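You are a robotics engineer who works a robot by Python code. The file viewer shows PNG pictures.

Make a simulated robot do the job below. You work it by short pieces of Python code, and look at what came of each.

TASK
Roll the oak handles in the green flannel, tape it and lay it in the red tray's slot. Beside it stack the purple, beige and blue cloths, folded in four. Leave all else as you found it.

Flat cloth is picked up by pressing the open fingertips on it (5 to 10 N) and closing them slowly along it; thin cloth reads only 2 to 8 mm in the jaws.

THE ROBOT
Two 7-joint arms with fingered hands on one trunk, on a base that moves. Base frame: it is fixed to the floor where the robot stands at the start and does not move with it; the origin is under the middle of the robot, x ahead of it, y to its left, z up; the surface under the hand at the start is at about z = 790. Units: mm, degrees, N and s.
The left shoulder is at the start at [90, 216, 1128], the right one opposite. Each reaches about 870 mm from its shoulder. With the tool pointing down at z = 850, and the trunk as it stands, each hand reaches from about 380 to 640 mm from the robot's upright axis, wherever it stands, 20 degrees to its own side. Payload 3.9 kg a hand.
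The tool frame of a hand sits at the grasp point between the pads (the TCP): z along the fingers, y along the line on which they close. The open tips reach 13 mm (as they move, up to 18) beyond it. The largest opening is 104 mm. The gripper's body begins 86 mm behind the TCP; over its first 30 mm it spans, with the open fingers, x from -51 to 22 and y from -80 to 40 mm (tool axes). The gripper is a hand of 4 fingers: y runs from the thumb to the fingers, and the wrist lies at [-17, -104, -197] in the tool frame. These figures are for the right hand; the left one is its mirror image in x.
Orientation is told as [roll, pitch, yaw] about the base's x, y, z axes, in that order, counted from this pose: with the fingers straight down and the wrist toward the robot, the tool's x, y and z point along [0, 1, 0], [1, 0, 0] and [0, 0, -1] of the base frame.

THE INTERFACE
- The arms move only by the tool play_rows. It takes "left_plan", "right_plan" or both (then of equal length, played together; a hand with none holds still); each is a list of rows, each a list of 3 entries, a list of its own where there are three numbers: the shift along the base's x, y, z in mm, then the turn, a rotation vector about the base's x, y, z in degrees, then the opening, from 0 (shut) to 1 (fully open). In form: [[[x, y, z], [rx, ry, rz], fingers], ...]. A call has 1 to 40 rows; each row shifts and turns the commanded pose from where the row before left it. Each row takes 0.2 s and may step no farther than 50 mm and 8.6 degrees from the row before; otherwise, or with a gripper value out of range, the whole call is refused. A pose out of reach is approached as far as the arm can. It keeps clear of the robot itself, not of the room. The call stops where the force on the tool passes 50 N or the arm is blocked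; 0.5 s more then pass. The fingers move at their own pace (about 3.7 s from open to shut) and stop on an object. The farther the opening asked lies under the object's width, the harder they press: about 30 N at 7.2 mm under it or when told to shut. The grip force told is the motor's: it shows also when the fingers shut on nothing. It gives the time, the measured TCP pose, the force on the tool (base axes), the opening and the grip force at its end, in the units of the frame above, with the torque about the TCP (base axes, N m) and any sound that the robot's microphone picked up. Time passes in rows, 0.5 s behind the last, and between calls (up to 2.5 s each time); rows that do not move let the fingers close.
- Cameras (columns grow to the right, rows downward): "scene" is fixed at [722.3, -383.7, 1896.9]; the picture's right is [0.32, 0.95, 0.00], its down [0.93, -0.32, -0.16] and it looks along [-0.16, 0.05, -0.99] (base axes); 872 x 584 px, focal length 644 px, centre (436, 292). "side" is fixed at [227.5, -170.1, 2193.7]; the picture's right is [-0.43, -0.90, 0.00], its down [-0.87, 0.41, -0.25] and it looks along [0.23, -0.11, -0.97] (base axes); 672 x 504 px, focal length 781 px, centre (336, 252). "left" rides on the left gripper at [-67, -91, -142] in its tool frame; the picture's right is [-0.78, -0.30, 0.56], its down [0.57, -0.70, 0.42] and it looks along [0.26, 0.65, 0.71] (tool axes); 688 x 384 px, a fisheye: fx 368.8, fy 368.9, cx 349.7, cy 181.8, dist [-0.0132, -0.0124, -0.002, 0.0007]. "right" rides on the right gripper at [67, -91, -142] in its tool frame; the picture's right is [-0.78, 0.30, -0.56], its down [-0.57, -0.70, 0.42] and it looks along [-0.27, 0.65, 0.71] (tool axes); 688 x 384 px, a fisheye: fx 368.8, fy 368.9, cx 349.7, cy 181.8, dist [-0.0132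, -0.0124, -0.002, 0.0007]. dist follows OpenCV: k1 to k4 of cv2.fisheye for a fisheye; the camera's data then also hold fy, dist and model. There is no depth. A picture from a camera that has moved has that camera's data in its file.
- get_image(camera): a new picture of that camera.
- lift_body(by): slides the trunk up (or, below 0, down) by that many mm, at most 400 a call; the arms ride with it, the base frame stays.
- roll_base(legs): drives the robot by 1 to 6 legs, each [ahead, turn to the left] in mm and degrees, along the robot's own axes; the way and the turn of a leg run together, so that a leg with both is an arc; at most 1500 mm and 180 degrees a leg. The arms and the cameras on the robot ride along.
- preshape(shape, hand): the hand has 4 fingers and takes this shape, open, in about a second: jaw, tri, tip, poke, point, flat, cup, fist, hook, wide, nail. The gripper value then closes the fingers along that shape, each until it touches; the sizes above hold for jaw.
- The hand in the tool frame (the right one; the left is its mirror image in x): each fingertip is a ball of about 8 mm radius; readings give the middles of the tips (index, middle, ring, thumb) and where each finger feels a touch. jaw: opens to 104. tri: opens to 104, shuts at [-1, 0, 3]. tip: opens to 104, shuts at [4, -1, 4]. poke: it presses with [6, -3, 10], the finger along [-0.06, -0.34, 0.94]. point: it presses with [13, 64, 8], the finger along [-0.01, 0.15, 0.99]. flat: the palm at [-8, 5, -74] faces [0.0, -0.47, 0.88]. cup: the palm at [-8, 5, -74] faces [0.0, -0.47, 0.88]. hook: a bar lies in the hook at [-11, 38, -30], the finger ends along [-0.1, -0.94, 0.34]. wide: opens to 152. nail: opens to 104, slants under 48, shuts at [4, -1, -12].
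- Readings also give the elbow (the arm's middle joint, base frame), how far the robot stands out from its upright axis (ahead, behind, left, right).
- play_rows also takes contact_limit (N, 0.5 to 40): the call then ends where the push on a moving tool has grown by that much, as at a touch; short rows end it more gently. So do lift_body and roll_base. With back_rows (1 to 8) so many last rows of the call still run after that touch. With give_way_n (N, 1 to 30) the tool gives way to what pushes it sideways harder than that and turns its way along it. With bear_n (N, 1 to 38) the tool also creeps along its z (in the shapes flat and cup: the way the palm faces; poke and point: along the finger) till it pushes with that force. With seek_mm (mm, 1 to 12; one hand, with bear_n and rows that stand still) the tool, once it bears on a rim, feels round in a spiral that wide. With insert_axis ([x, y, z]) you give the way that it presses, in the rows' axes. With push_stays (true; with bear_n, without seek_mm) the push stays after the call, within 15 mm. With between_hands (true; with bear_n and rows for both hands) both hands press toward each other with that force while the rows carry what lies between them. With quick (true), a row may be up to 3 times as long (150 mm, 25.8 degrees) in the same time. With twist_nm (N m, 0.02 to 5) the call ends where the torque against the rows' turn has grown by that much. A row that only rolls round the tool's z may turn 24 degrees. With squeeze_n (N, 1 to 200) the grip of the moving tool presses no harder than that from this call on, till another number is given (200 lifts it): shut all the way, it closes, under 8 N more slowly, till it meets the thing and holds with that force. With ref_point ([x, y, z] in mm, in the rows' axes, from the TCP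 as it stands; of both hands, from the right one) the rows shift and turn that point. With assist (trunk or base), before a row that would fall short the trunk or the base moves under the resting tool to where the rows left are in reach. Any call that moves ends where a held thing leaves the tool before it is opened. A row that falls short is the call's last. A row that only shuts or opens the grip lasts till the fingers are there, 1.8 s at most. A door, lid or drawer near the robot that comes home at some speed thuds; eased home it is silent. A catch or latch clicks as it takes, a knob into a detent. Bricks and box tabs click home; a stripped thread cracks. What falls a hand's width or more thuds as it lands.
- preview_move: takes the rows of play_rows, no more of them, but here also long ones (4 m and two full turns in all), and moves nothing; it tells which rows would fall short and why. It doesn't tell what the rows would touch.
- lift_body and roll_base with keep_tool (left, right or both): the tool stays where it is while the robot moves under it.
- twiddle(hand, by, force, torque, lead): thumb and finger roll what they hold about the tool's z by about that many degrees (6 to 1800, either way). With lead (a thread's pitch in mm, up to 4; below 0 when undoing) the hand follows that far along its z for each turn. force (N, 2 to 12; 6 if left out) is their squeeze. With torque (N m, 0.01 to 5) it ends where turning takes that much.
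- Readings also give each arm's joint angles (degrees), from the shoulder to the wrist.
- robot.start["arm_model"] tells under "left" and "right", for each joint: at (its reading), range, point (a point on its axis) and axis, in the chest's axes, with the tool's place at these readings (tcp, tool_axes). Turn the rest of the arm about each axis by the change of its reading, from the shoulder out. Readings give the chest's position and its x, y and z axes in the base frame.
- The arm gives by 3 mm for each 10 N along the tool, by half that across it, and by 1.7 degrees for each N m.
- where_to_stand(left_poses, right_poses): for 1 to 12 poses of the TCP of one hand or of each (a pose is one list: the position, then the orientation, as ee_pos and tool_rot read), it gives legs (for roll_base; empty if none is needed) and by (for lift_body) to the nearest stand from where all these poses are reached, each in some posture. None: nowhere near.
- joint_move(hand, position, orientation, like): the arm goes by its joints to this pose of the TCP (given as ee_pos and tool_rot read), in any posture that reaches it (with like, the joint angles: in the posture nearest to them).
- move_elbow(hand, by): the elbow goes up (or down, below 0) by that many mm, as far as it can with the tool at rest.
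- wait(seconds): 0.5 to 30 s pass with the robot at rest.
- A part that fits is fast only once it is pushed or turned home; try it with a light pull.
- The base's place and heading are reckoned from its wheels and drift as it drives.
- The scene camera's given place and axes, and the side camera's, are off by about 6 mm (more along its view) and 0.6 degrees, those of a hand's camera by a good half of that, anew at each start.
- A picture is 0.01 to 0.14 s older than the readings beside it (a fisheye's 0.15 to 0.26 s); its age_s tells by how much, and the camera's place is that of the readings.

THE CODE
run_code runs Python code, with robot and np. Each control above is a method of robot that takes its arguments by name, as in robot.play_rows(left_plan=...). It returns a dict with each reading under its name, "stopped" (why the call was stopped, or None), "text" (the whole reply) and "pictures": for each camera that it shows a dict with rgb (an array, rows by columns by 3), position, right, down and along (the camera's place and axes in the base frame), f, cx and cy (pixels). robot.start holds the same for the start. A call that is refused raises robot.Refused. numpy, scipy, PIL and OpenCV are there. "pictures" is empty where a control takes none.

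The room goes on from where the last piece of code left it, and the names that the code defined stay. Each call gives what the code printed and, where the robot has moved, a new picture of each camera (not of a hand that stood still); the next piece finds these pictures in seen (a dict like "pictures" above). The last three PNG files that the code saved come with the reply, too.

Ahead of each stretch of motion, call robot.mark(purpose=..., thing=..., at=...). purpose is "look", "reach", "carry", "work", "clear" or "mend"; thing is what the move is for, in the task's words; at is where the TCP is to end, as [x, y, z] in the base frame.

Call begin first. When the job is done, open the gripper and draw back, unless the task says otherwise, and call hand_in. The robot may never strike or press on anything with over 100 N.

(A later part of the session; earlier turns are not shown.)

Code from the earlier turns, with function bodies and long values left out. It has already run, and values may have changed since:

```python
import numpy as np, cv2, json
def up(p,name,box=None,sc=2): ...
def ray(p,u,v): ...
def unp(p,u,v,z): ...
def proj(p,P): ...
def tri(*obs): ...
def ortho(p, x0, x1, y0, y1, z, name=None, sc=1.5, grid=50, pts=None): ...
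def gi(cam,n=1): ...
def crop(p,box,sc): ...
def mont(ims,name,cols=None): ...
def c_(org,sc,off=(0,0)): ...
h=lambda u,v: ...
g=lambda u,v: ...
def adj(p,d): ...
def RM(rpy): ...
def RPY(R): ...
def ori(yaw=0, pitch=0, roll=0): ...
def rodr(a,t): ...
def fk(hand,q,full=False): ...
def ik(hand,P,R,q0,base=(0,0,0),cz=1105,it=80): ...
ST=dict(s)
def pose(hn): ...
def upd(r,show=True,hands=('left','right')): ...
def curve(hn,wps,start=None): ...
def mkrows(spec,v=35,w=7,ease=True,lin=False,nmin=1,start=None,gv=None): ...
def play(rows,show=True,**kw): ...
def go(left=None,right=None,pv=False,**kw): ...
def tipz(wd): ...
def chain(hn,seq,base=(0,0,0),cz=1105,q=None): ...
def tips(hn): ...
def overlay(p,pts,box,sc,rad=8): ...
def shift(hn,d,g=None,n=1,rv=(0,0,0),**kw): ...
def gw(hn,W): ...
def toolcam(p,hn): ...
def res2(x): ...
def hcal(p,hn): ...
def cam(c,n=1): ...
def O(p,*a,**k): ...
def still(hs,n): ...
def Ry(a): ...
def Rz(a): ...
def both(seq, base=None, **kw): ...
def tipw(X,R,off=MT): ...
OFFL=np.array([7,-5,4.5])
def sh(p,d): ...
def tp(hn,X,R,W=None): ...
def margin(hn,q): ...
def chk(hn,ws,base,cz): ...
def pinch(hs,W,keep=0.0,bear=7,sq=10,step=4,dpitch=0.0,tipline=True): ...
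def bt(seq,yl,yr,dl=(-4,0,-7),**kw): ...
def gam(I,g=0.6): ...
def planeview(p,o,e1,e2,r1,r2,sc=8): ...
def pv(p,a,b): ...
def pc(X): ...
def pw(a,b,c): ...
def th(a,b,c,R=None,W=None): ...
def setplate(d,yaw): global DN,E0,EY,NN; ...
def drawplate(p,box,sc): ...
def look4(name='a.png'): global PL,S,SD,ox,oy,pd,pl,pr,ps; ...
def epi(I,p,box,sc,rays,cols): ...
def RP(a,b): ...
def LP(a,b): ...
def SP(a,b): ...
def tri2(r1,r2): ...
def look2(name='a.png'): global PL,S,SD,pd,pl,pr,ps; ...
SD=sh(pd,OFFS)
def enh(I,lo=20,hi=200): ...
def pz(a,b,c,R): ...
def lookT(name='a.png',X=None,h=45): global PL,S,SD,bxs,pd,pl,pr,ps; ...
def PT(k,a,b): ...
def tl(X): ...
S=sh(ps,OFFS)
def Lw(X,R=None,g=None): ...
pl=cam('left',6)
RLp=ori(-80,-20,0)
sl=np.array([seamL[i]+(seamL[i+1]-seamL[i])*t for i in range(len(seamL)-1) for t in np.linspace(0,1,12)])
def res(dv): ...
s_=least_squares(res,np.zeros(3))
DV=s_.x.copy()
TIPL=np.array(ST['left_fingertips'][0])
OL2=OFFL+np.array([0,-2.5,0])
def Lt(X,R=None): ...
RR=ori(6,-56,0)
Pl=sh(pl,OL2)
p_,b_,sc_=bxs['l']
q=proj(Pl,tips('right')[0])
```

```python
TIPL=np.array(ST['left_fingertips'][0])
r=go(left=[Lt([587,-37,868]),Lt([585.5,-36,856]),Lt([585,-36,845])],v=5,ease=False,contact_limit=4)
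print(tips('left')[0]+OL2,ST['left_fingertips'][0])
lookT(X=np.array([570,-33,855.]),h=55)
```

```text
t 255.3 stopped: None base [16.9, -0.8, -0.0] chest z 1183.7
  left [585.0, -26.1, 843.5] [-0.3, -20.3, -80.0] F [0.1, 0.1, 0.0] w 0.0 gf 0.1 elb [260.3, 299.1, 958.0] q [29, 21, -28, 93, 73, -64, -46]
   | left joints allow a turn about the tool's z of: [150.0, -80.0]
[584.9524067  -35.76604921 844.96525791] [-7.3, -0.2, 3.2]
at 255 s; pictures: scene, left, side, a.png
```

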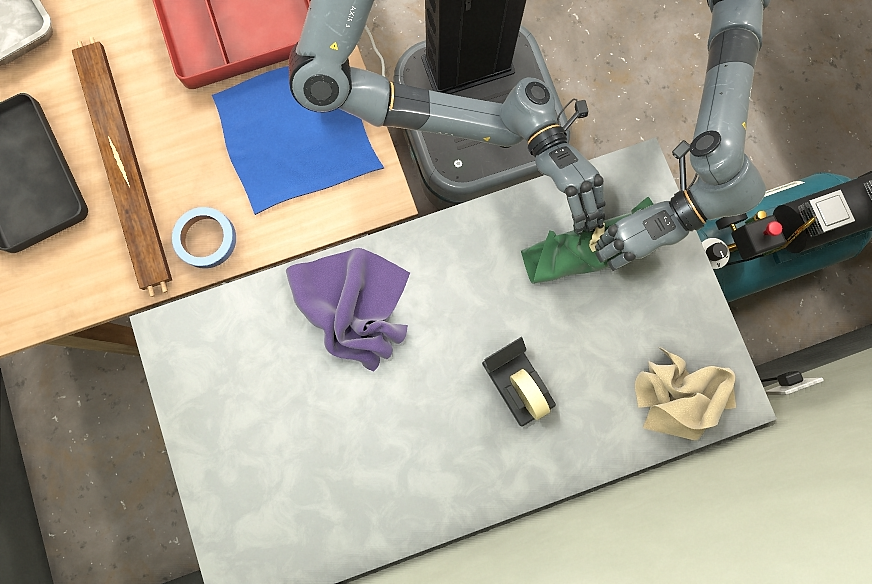

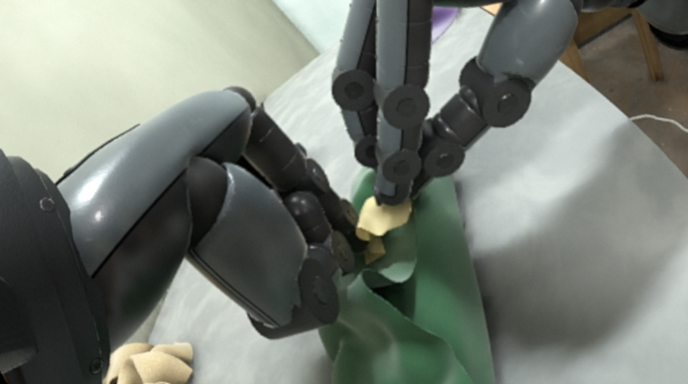

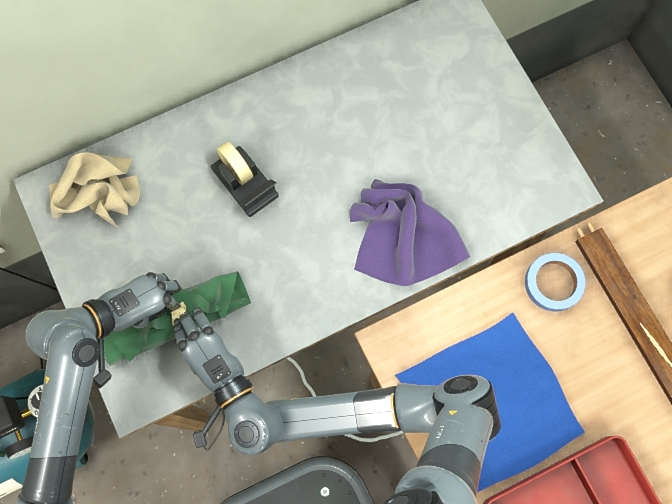

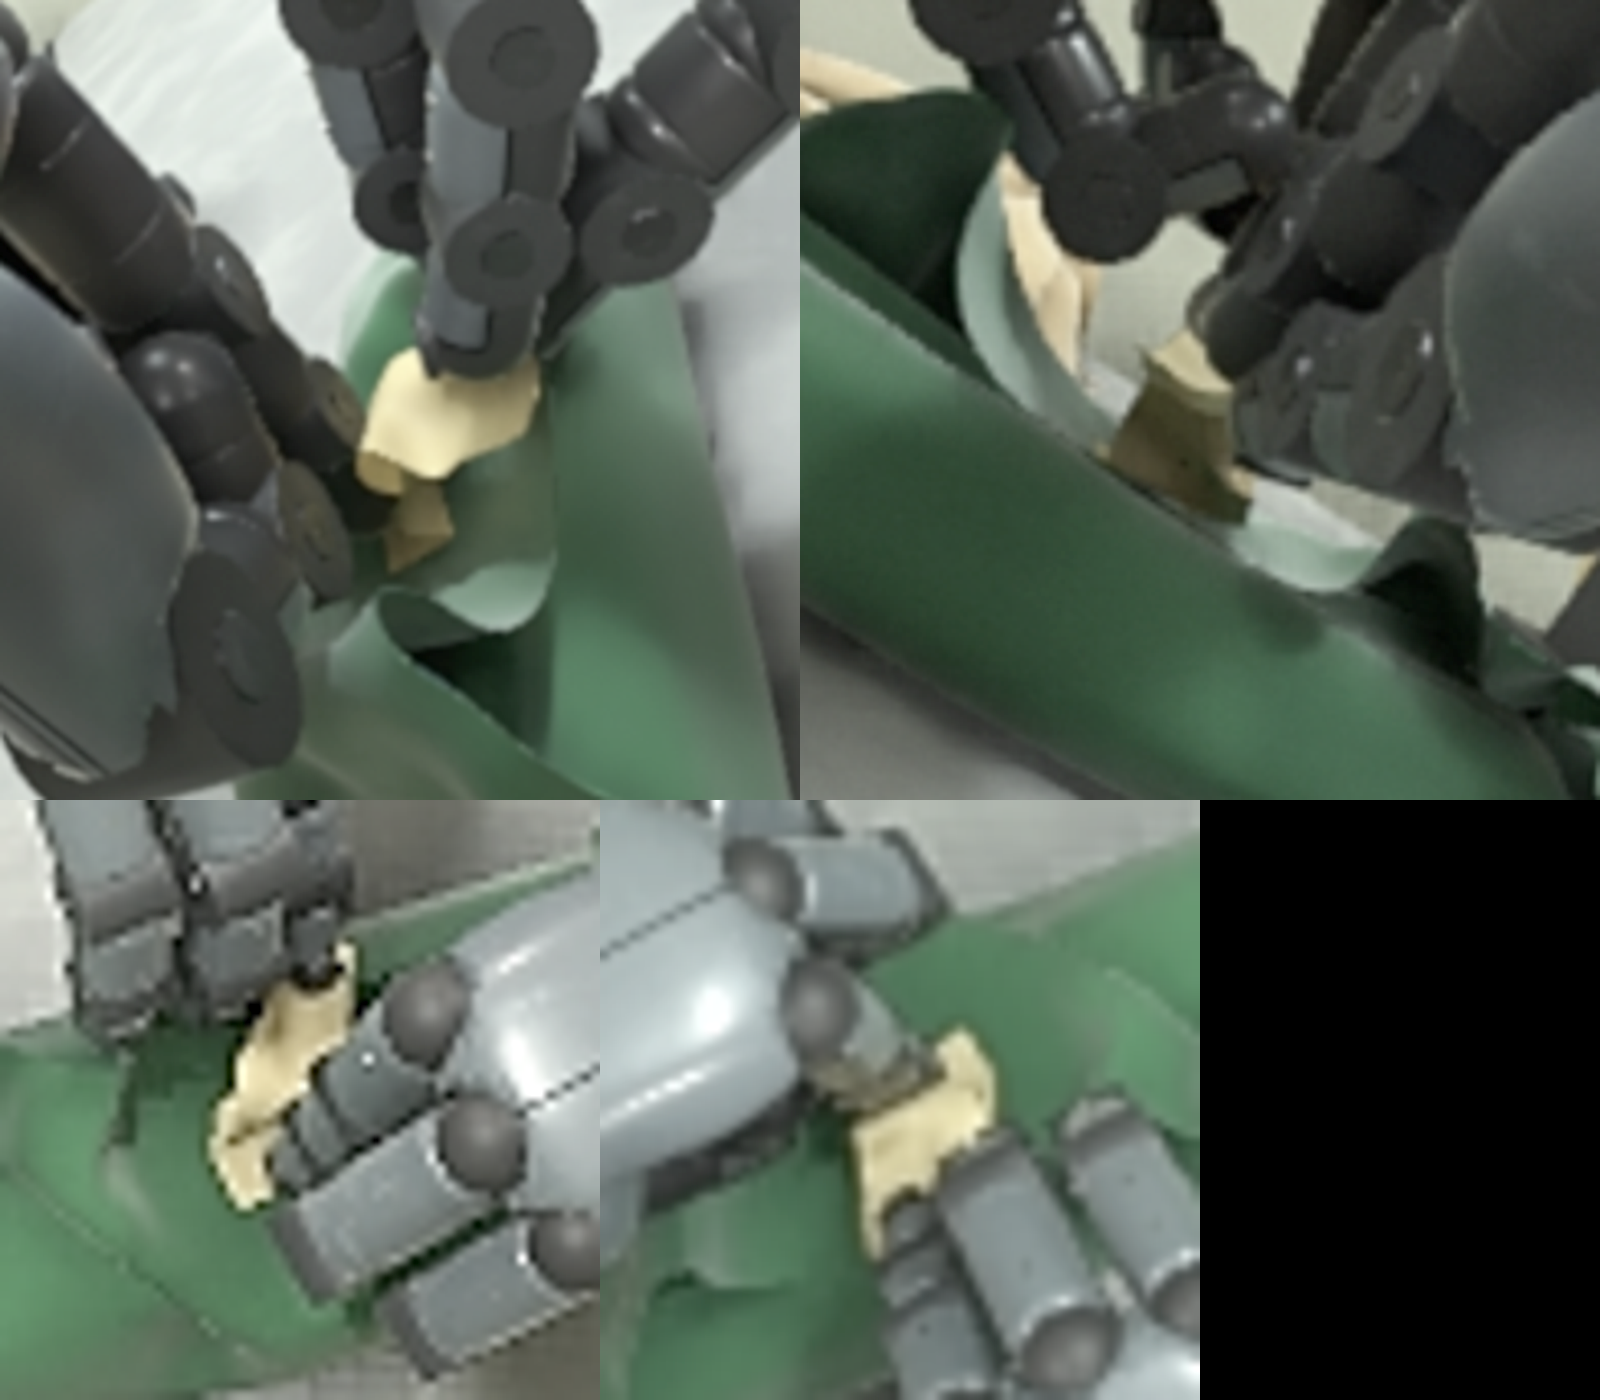

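```python
r=shift('left',[0,0,-14],n=7,contact_limit=5)
print(tips('left')[0]+OL2,ST['left_fingertips'][0],ST['right_force'])
lookT(X=np.array([570,-33,855.]),h=55)
```

```text
t 256.7 stopped: stopped in row 5 (left hand): the force on the tool changed by as much as was asked; the commanded pose now lies on the row's line, as far along as the tool got base [16.9, -0.8, -0.0] chest z 1183.7
  left [584.6, -26.0, 841.5] [-0.2, -20.3, -80.0] F [0.3, 0.2, 1.4] w 0.0 gf 0.0 elb [260.3, 299.1, 958.0] q [29, 21, -28, 92, 73, -64, -47]
   | left joints allow a turn about the tool's z of: [150.0, -80.0]
   | stopped in row 5 (left hand): the force on the tool changed by as much as was asked; the commanded pose now lies on the row's line, as far along as the tool got
[584.55862114 -35.66945044 842.95328562] [-7.3, -0.2, 3.2] [-0.2, 0.6, -1.4]
at 258 s; pictures: scene, side, a.png
```

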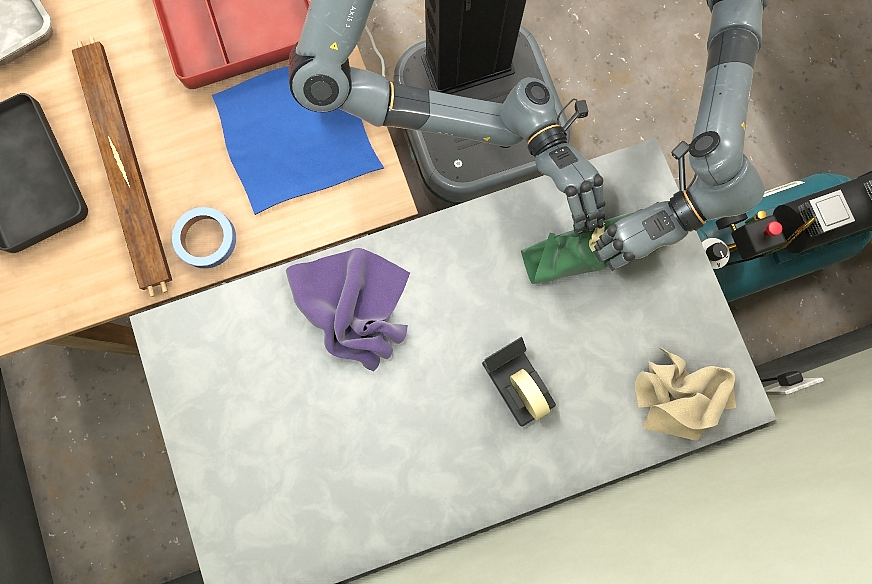

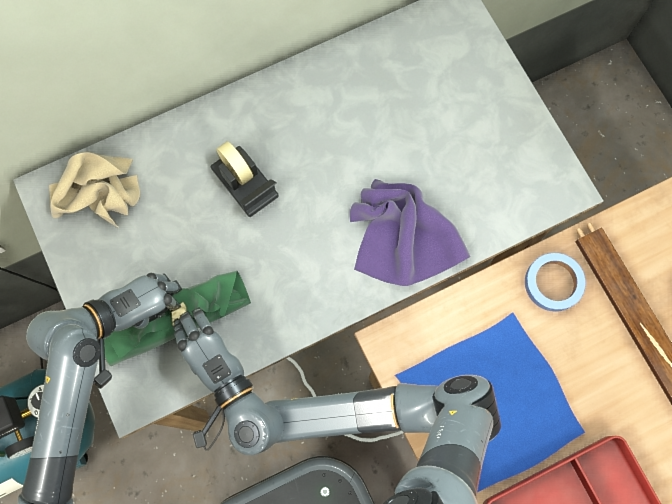

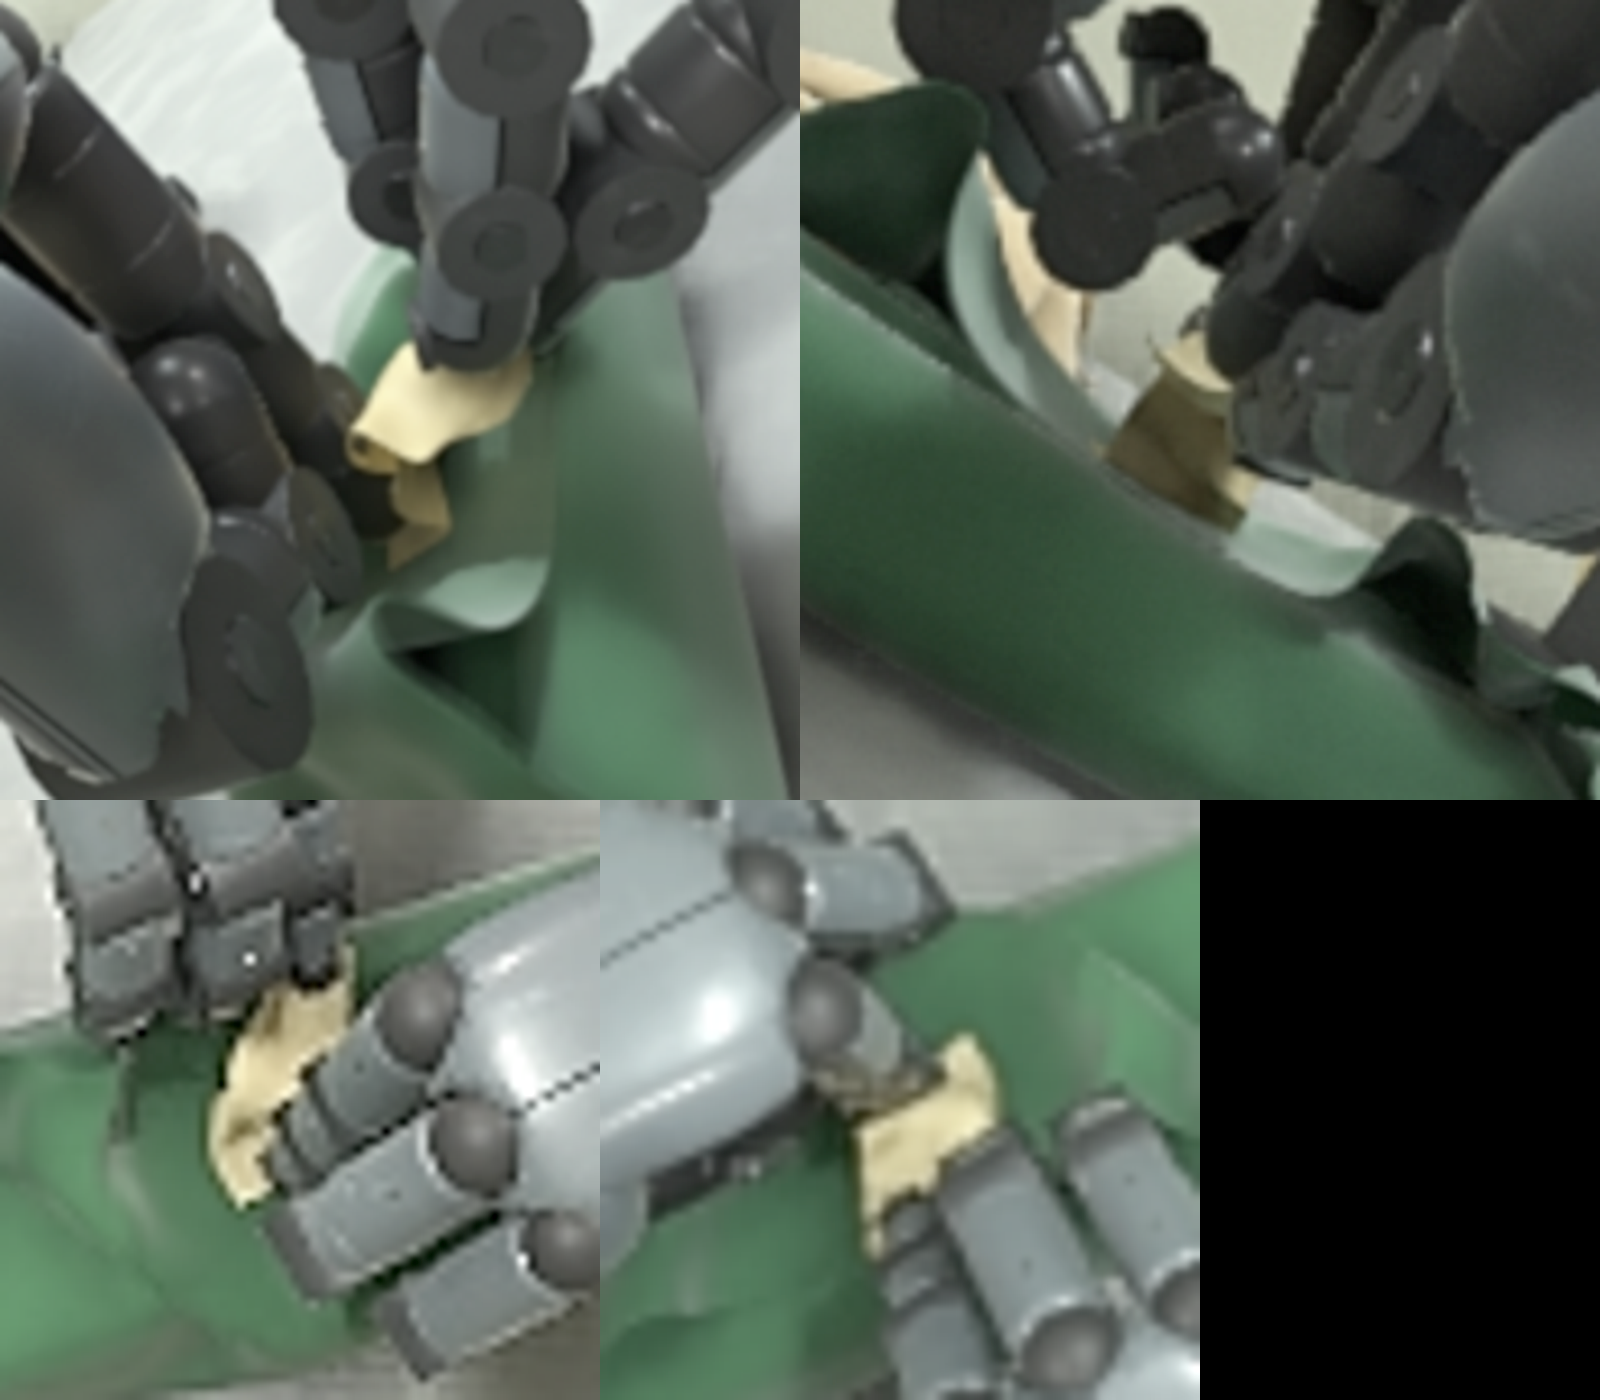

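```python
r=play(still(['left'],5),bear_n=5,push_stays=True)
robot.mark(purpose='work',thing='tape: lay it across the seam',at=[528,-37,851])
r=go(right=[(np.array([535,-37,859.]),ori(5,-55,0),0.0),(np.array([529,-36,851.]),ori(4,-53,0),0.0)],v=3,contact_limit=2.5)
print(ST['left_force'],tips('left')[0]+OL2)
lookT(X=np.array([560,-33,850.]),h=55)
```

```text
t 260.1 stopped: None base [16.9, -0.8, -0.0] chest z 1183.7
  left [584.1, -26.3, 838.6] [-0.2, -20.4, -80.1] F [-1.2, 0.7, 5.0] w 0.0 gf 0.0 elb [258.7, 299.0, 957.1] q [29, 21, -28, 92, 73, -63, -47]
   | left_mean force: [-0.61, 0.55, 3.05]
   | left_still pressing with: 5
   | left_touch: [[-1.5, 4.1, 11.1], -, -, -]
   | right_mean force: [-0.1, 0.71, -1.3]
   | left joints allow a turn about the tool's z of: [150.0, -80.0]
t 262.4 stopped: None base [16.9, -0.8, -0.0] chest z 1183.6
  right [529.9, -36.1, 851.5] [0.3, -53.4, 3.7] F [0.7, 0.4, -1.0] w 0.0 gf 14.8 elb [191.8, -379.9, 961.1] q [19, 40, -73, 103, -68, -68, 111]
   | left_still pressing with: 5
   | right joints allow a turn about the tool's z of: [100.0, -150.0]
[-1.8, 1.5, 4.5] [583.85575946 -35.76239458 839.75488509]
at 263 s; pictures: scene, right, side, a.png
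```

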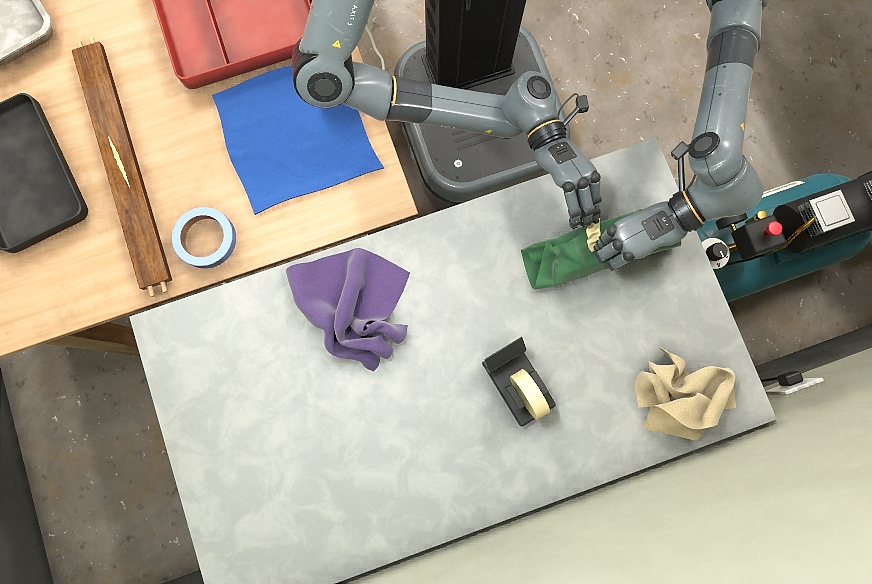

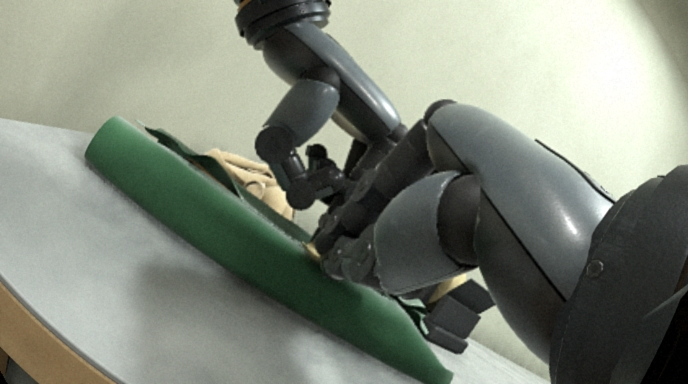

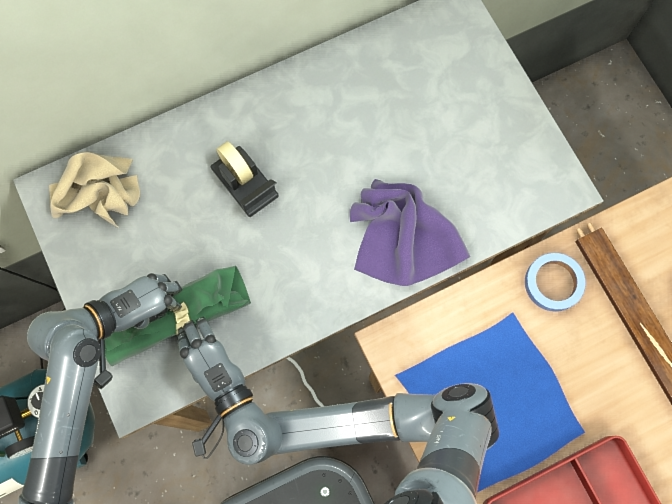

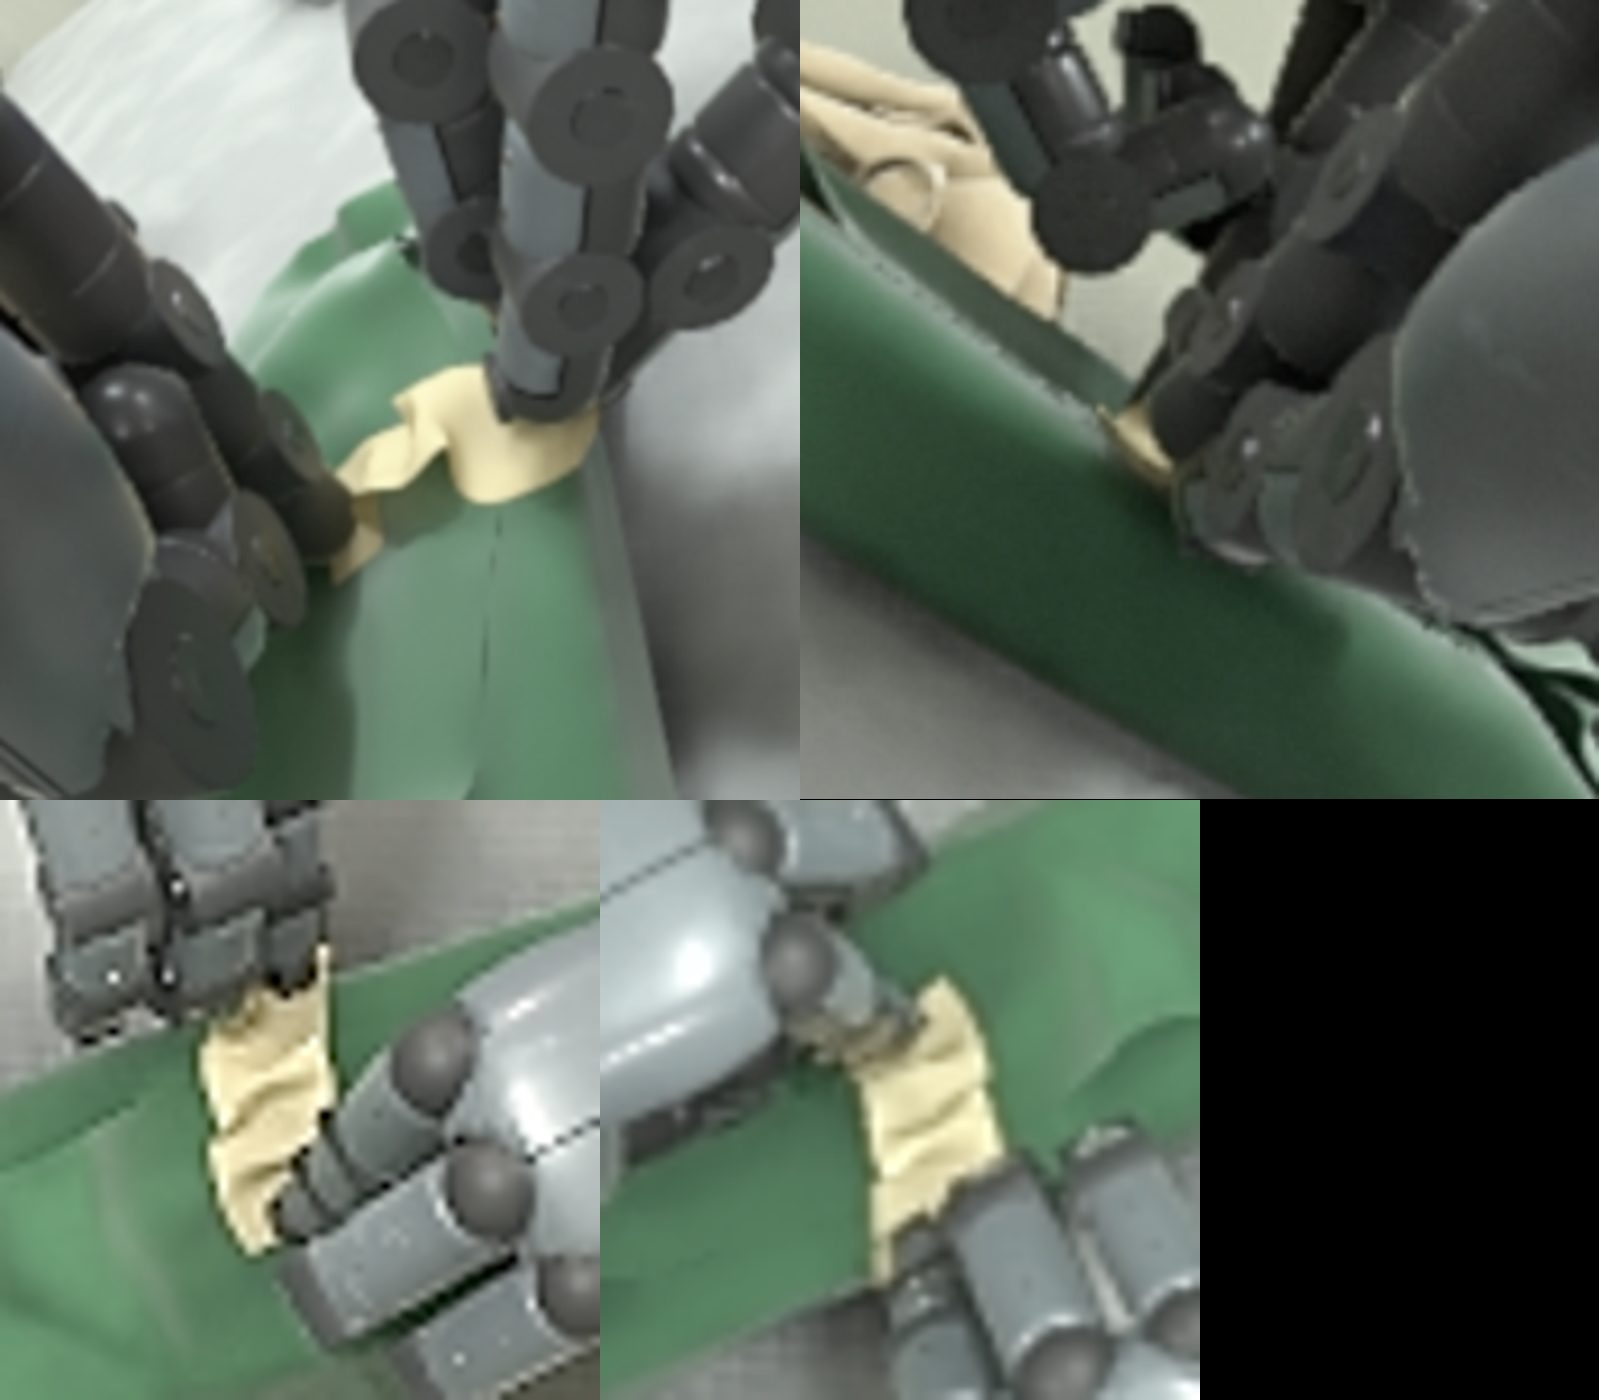

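```python
Pl=sh(pl,OL2)
mont([O(S,510,650,-180,130,838,sc=4,grid=20),O(Pl,510,650,-180,130,838,sc=4,grid=20),O(SD,510,650,-180,130,838,sc=4,grid=20)],'a.png',1)
gam(crop(pl,(280,130,560,384),4),0.8).save('b.png')
```

```text
at 263 s; pictures: a.png, b.png
```

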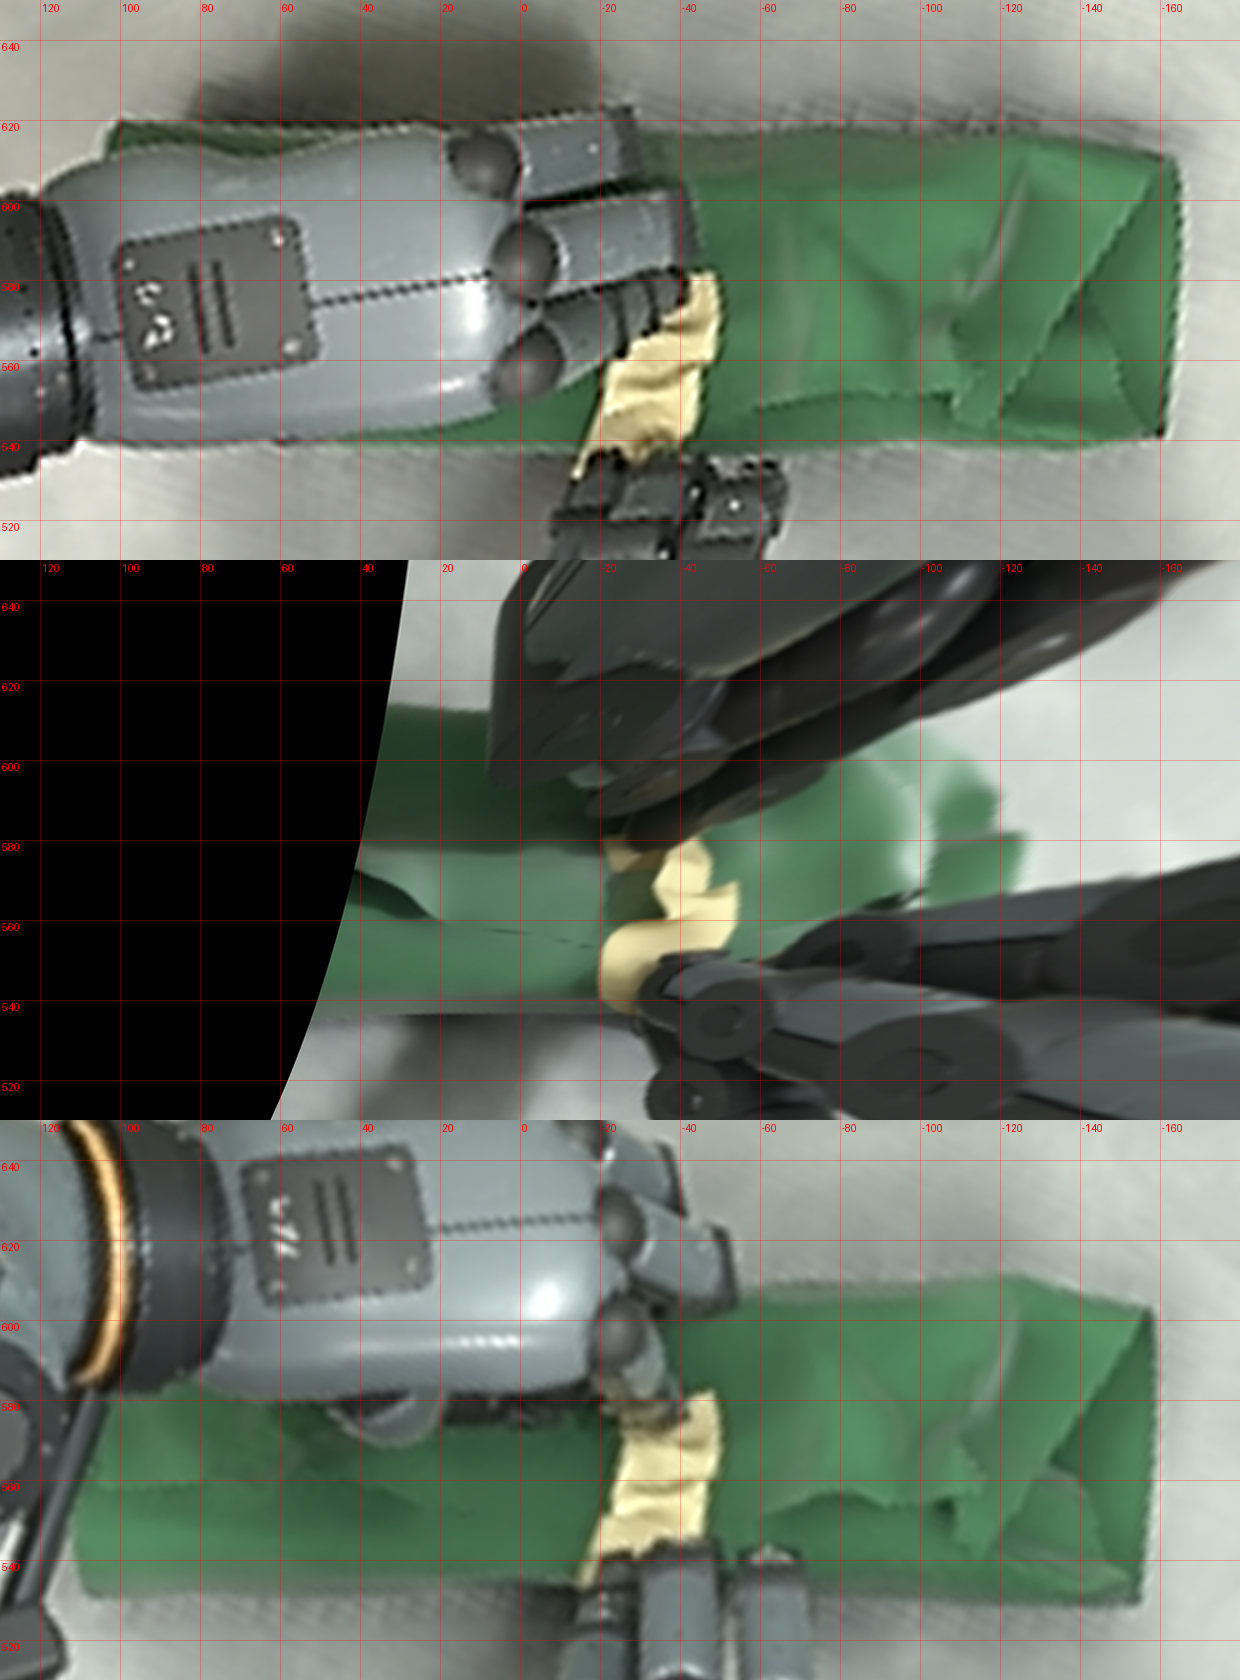

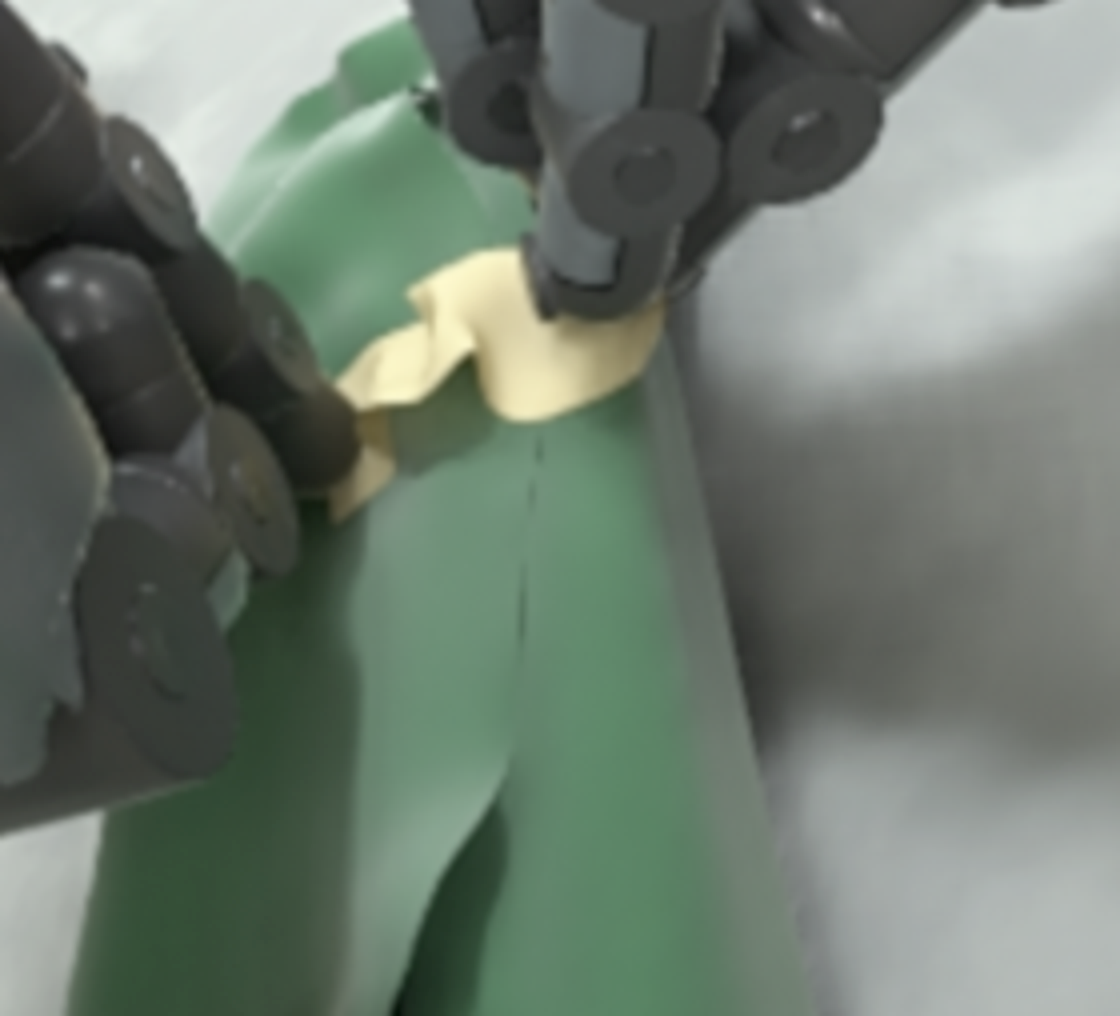

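```python
r=go(right=[(np.array([522,-36,846.]),ori(4,-50,0),0.0)],v=2,contact_limit=2.5)
print(ST['left_force'],tips('left')[0]+OL2)
lookT(X=np.array([555,-33,845.]),h=55)
```

```text
t 265.3 stopped: None base [16.9, -0.8, -0.0] chest z 1183.6
  right [522.2, -36.3, 845.6] [0.0, -49.5, 4.1] F [2.1, -0.1, -0.1] w 0.0 gf 15.4 elb [187.0, -382.1, 961.1] q [18, 40, -72, 105, -64, -67, 107]
   | left_still pressing with: 5
   | right joints allow a turn about the tool's z of: [100.0, -150.0]
[-2.5, 1.6, 4.3] [584.59800488 -38.57066015 839.27291725]
at 265 s; pictures: scene, right, side, a.png
```

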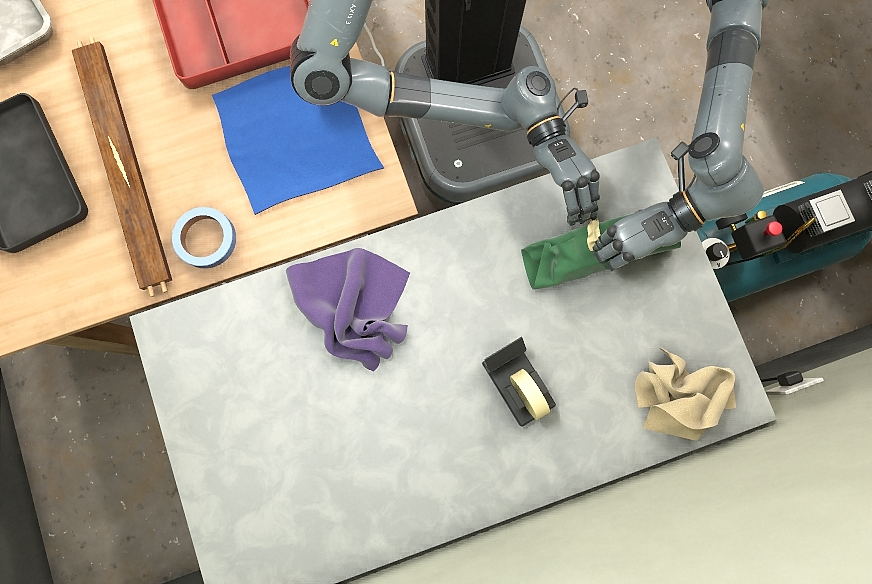

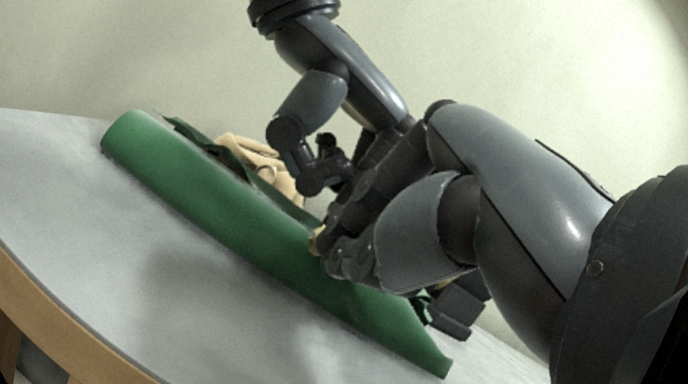

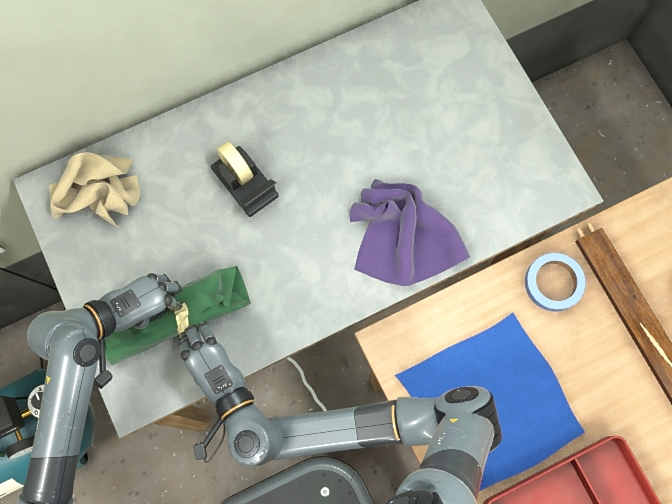

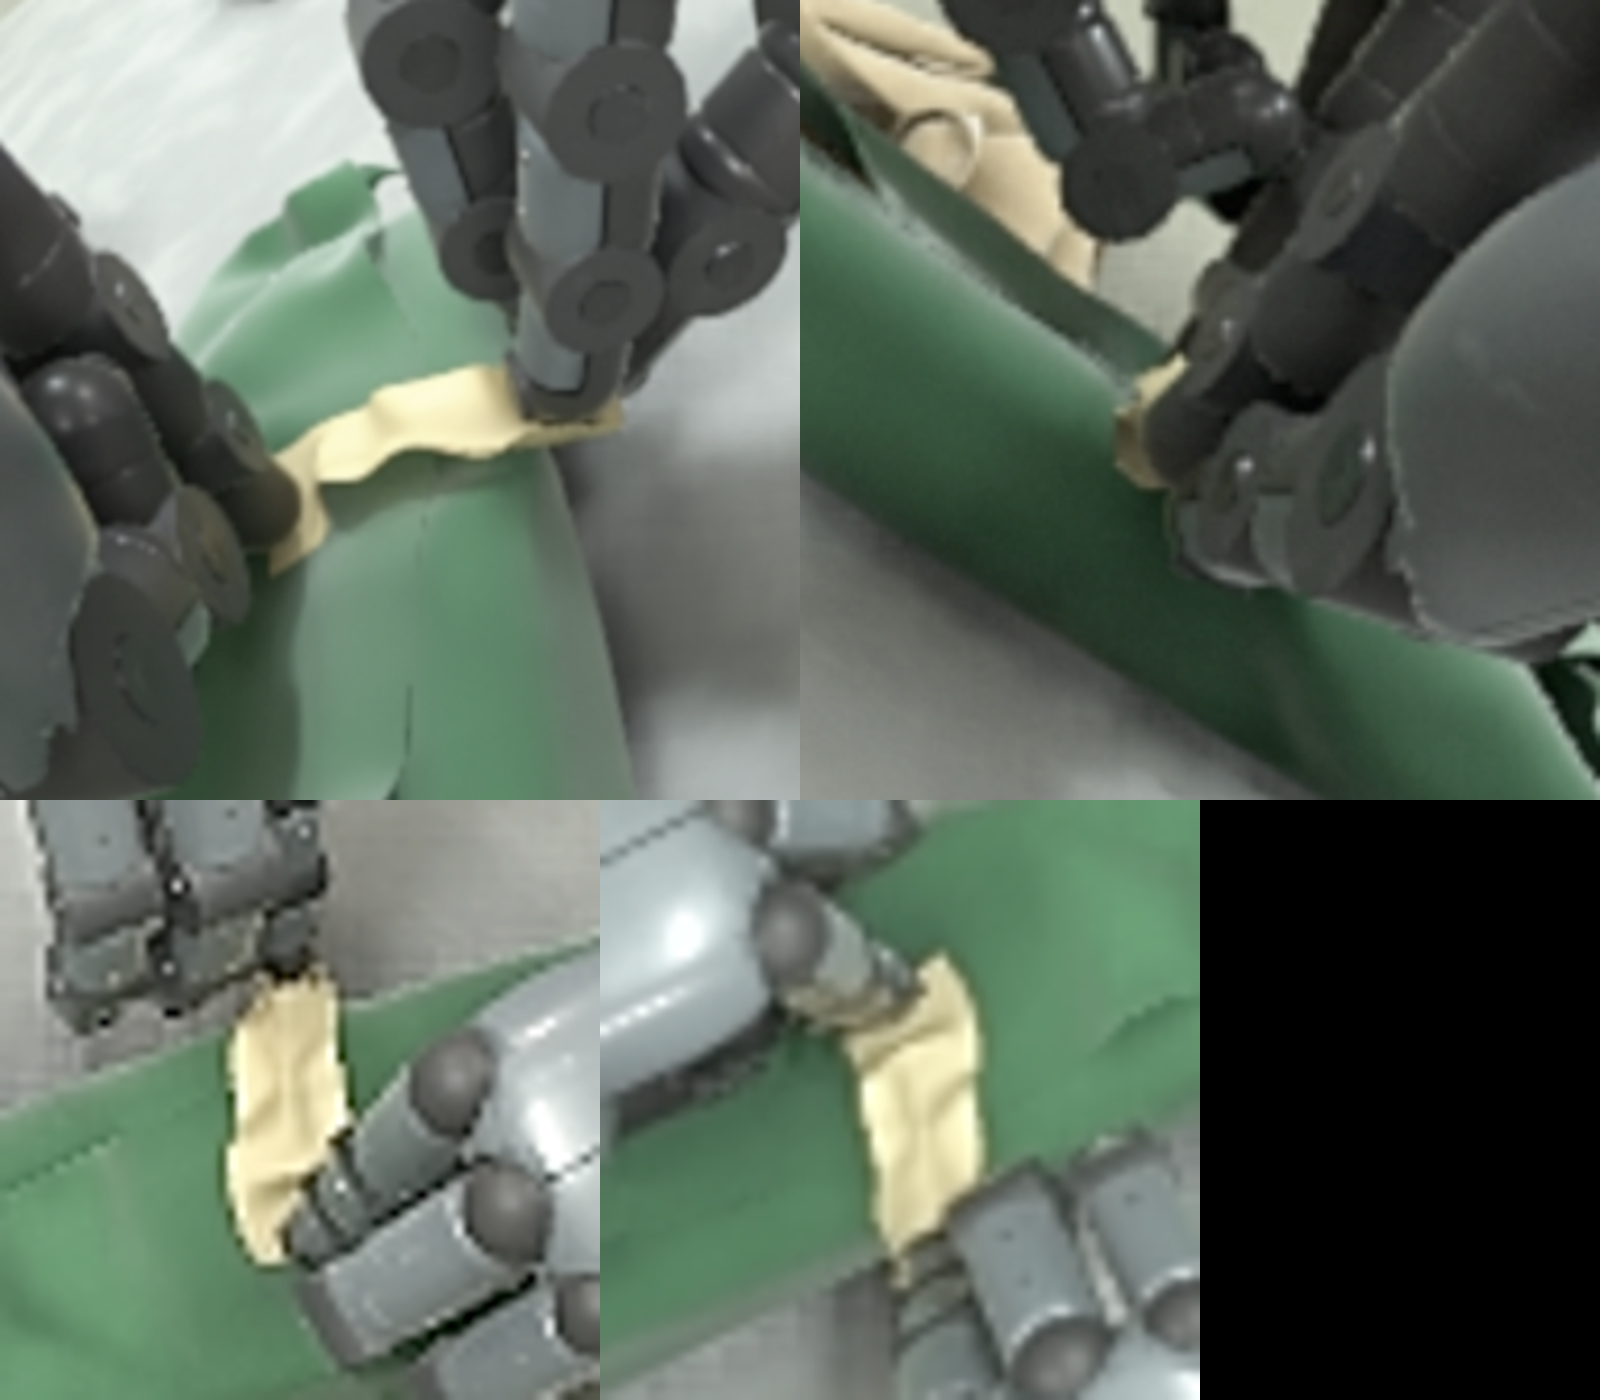

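```python
print(ST['left_fingertips'][0]);TIPL=np.array([-7.3,-0.2,3.2])
P,R=pose('right')
r=go(left=[Lt([581,-36,853]),Lt([567,-36,860])],right=[(P+[2.5,0,0],R,0.0),(P+[3,0,-1],R,0.0)],v=7)
r=go(left=[Lt([565,-36,838])],v=3,ease=False,contact_limit=4.5)
print(tips('left')[0]+OL2,ST['right_force'])
lookT(X=np.array([555,-33,845.]),h=55)
```

```text
[-7.4, 2.2, 4.3]
t 267.0 stopped: None base [16.9, -0.8, -0.0] chest z 1183.7
  left [567.8, -25.8, 855.8] [0.0, -19.9, -79.7] F [0.0, 0.1, -0.2] w 0.0 gf 0.1 elb [249.0, 308.1, 954.0] q [27, 23, -29, 99, 71, -64, -42]
  right [524.8, -36.4, 844.0] [-0.1, -49.5, 4.1] F [0.1, 0.8, -1.0] w 0.0 gf 14.8 elb [188.1, -382.0, 961.0] q [18, 40, -72, 105, -64, -67, 107]
   | left joints allow a turn about the tool's z of: [160.0, -90.0]
   | right joints allow a turn about the tool's z of: [100.0, -150.0]
t 269.1 stopped: stopped in row 7 (left hand): the force on the tool changed by as much as was asked; the commanded pose now lies on the row's line, as far along as the tool got base [16.9, -0.8, -0.0] chest z 1183.7
  left [565.2, -26.6, 841.3] [0.0, -19.9, -79.7] F [0.0, 0.1, 0.7] w 0.0 gf 0.1 elb [245.0, 307.2, 950.9] q [26, 22, -29, 98, 71, -63, -44]
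   | left joints allow a turn about the tool's z of: [160.0, -80.0]
   | stopped in row 7 (left hand): the force on the tool changed by as much as was asked; the commanded pose now lies on the row's line, as far along as the tool got
[564.9723058  -36.83363404 843.11528744] [0.1, 0.7, -1.0]
at 270 s; pictures: scene, left, side, a.png
```

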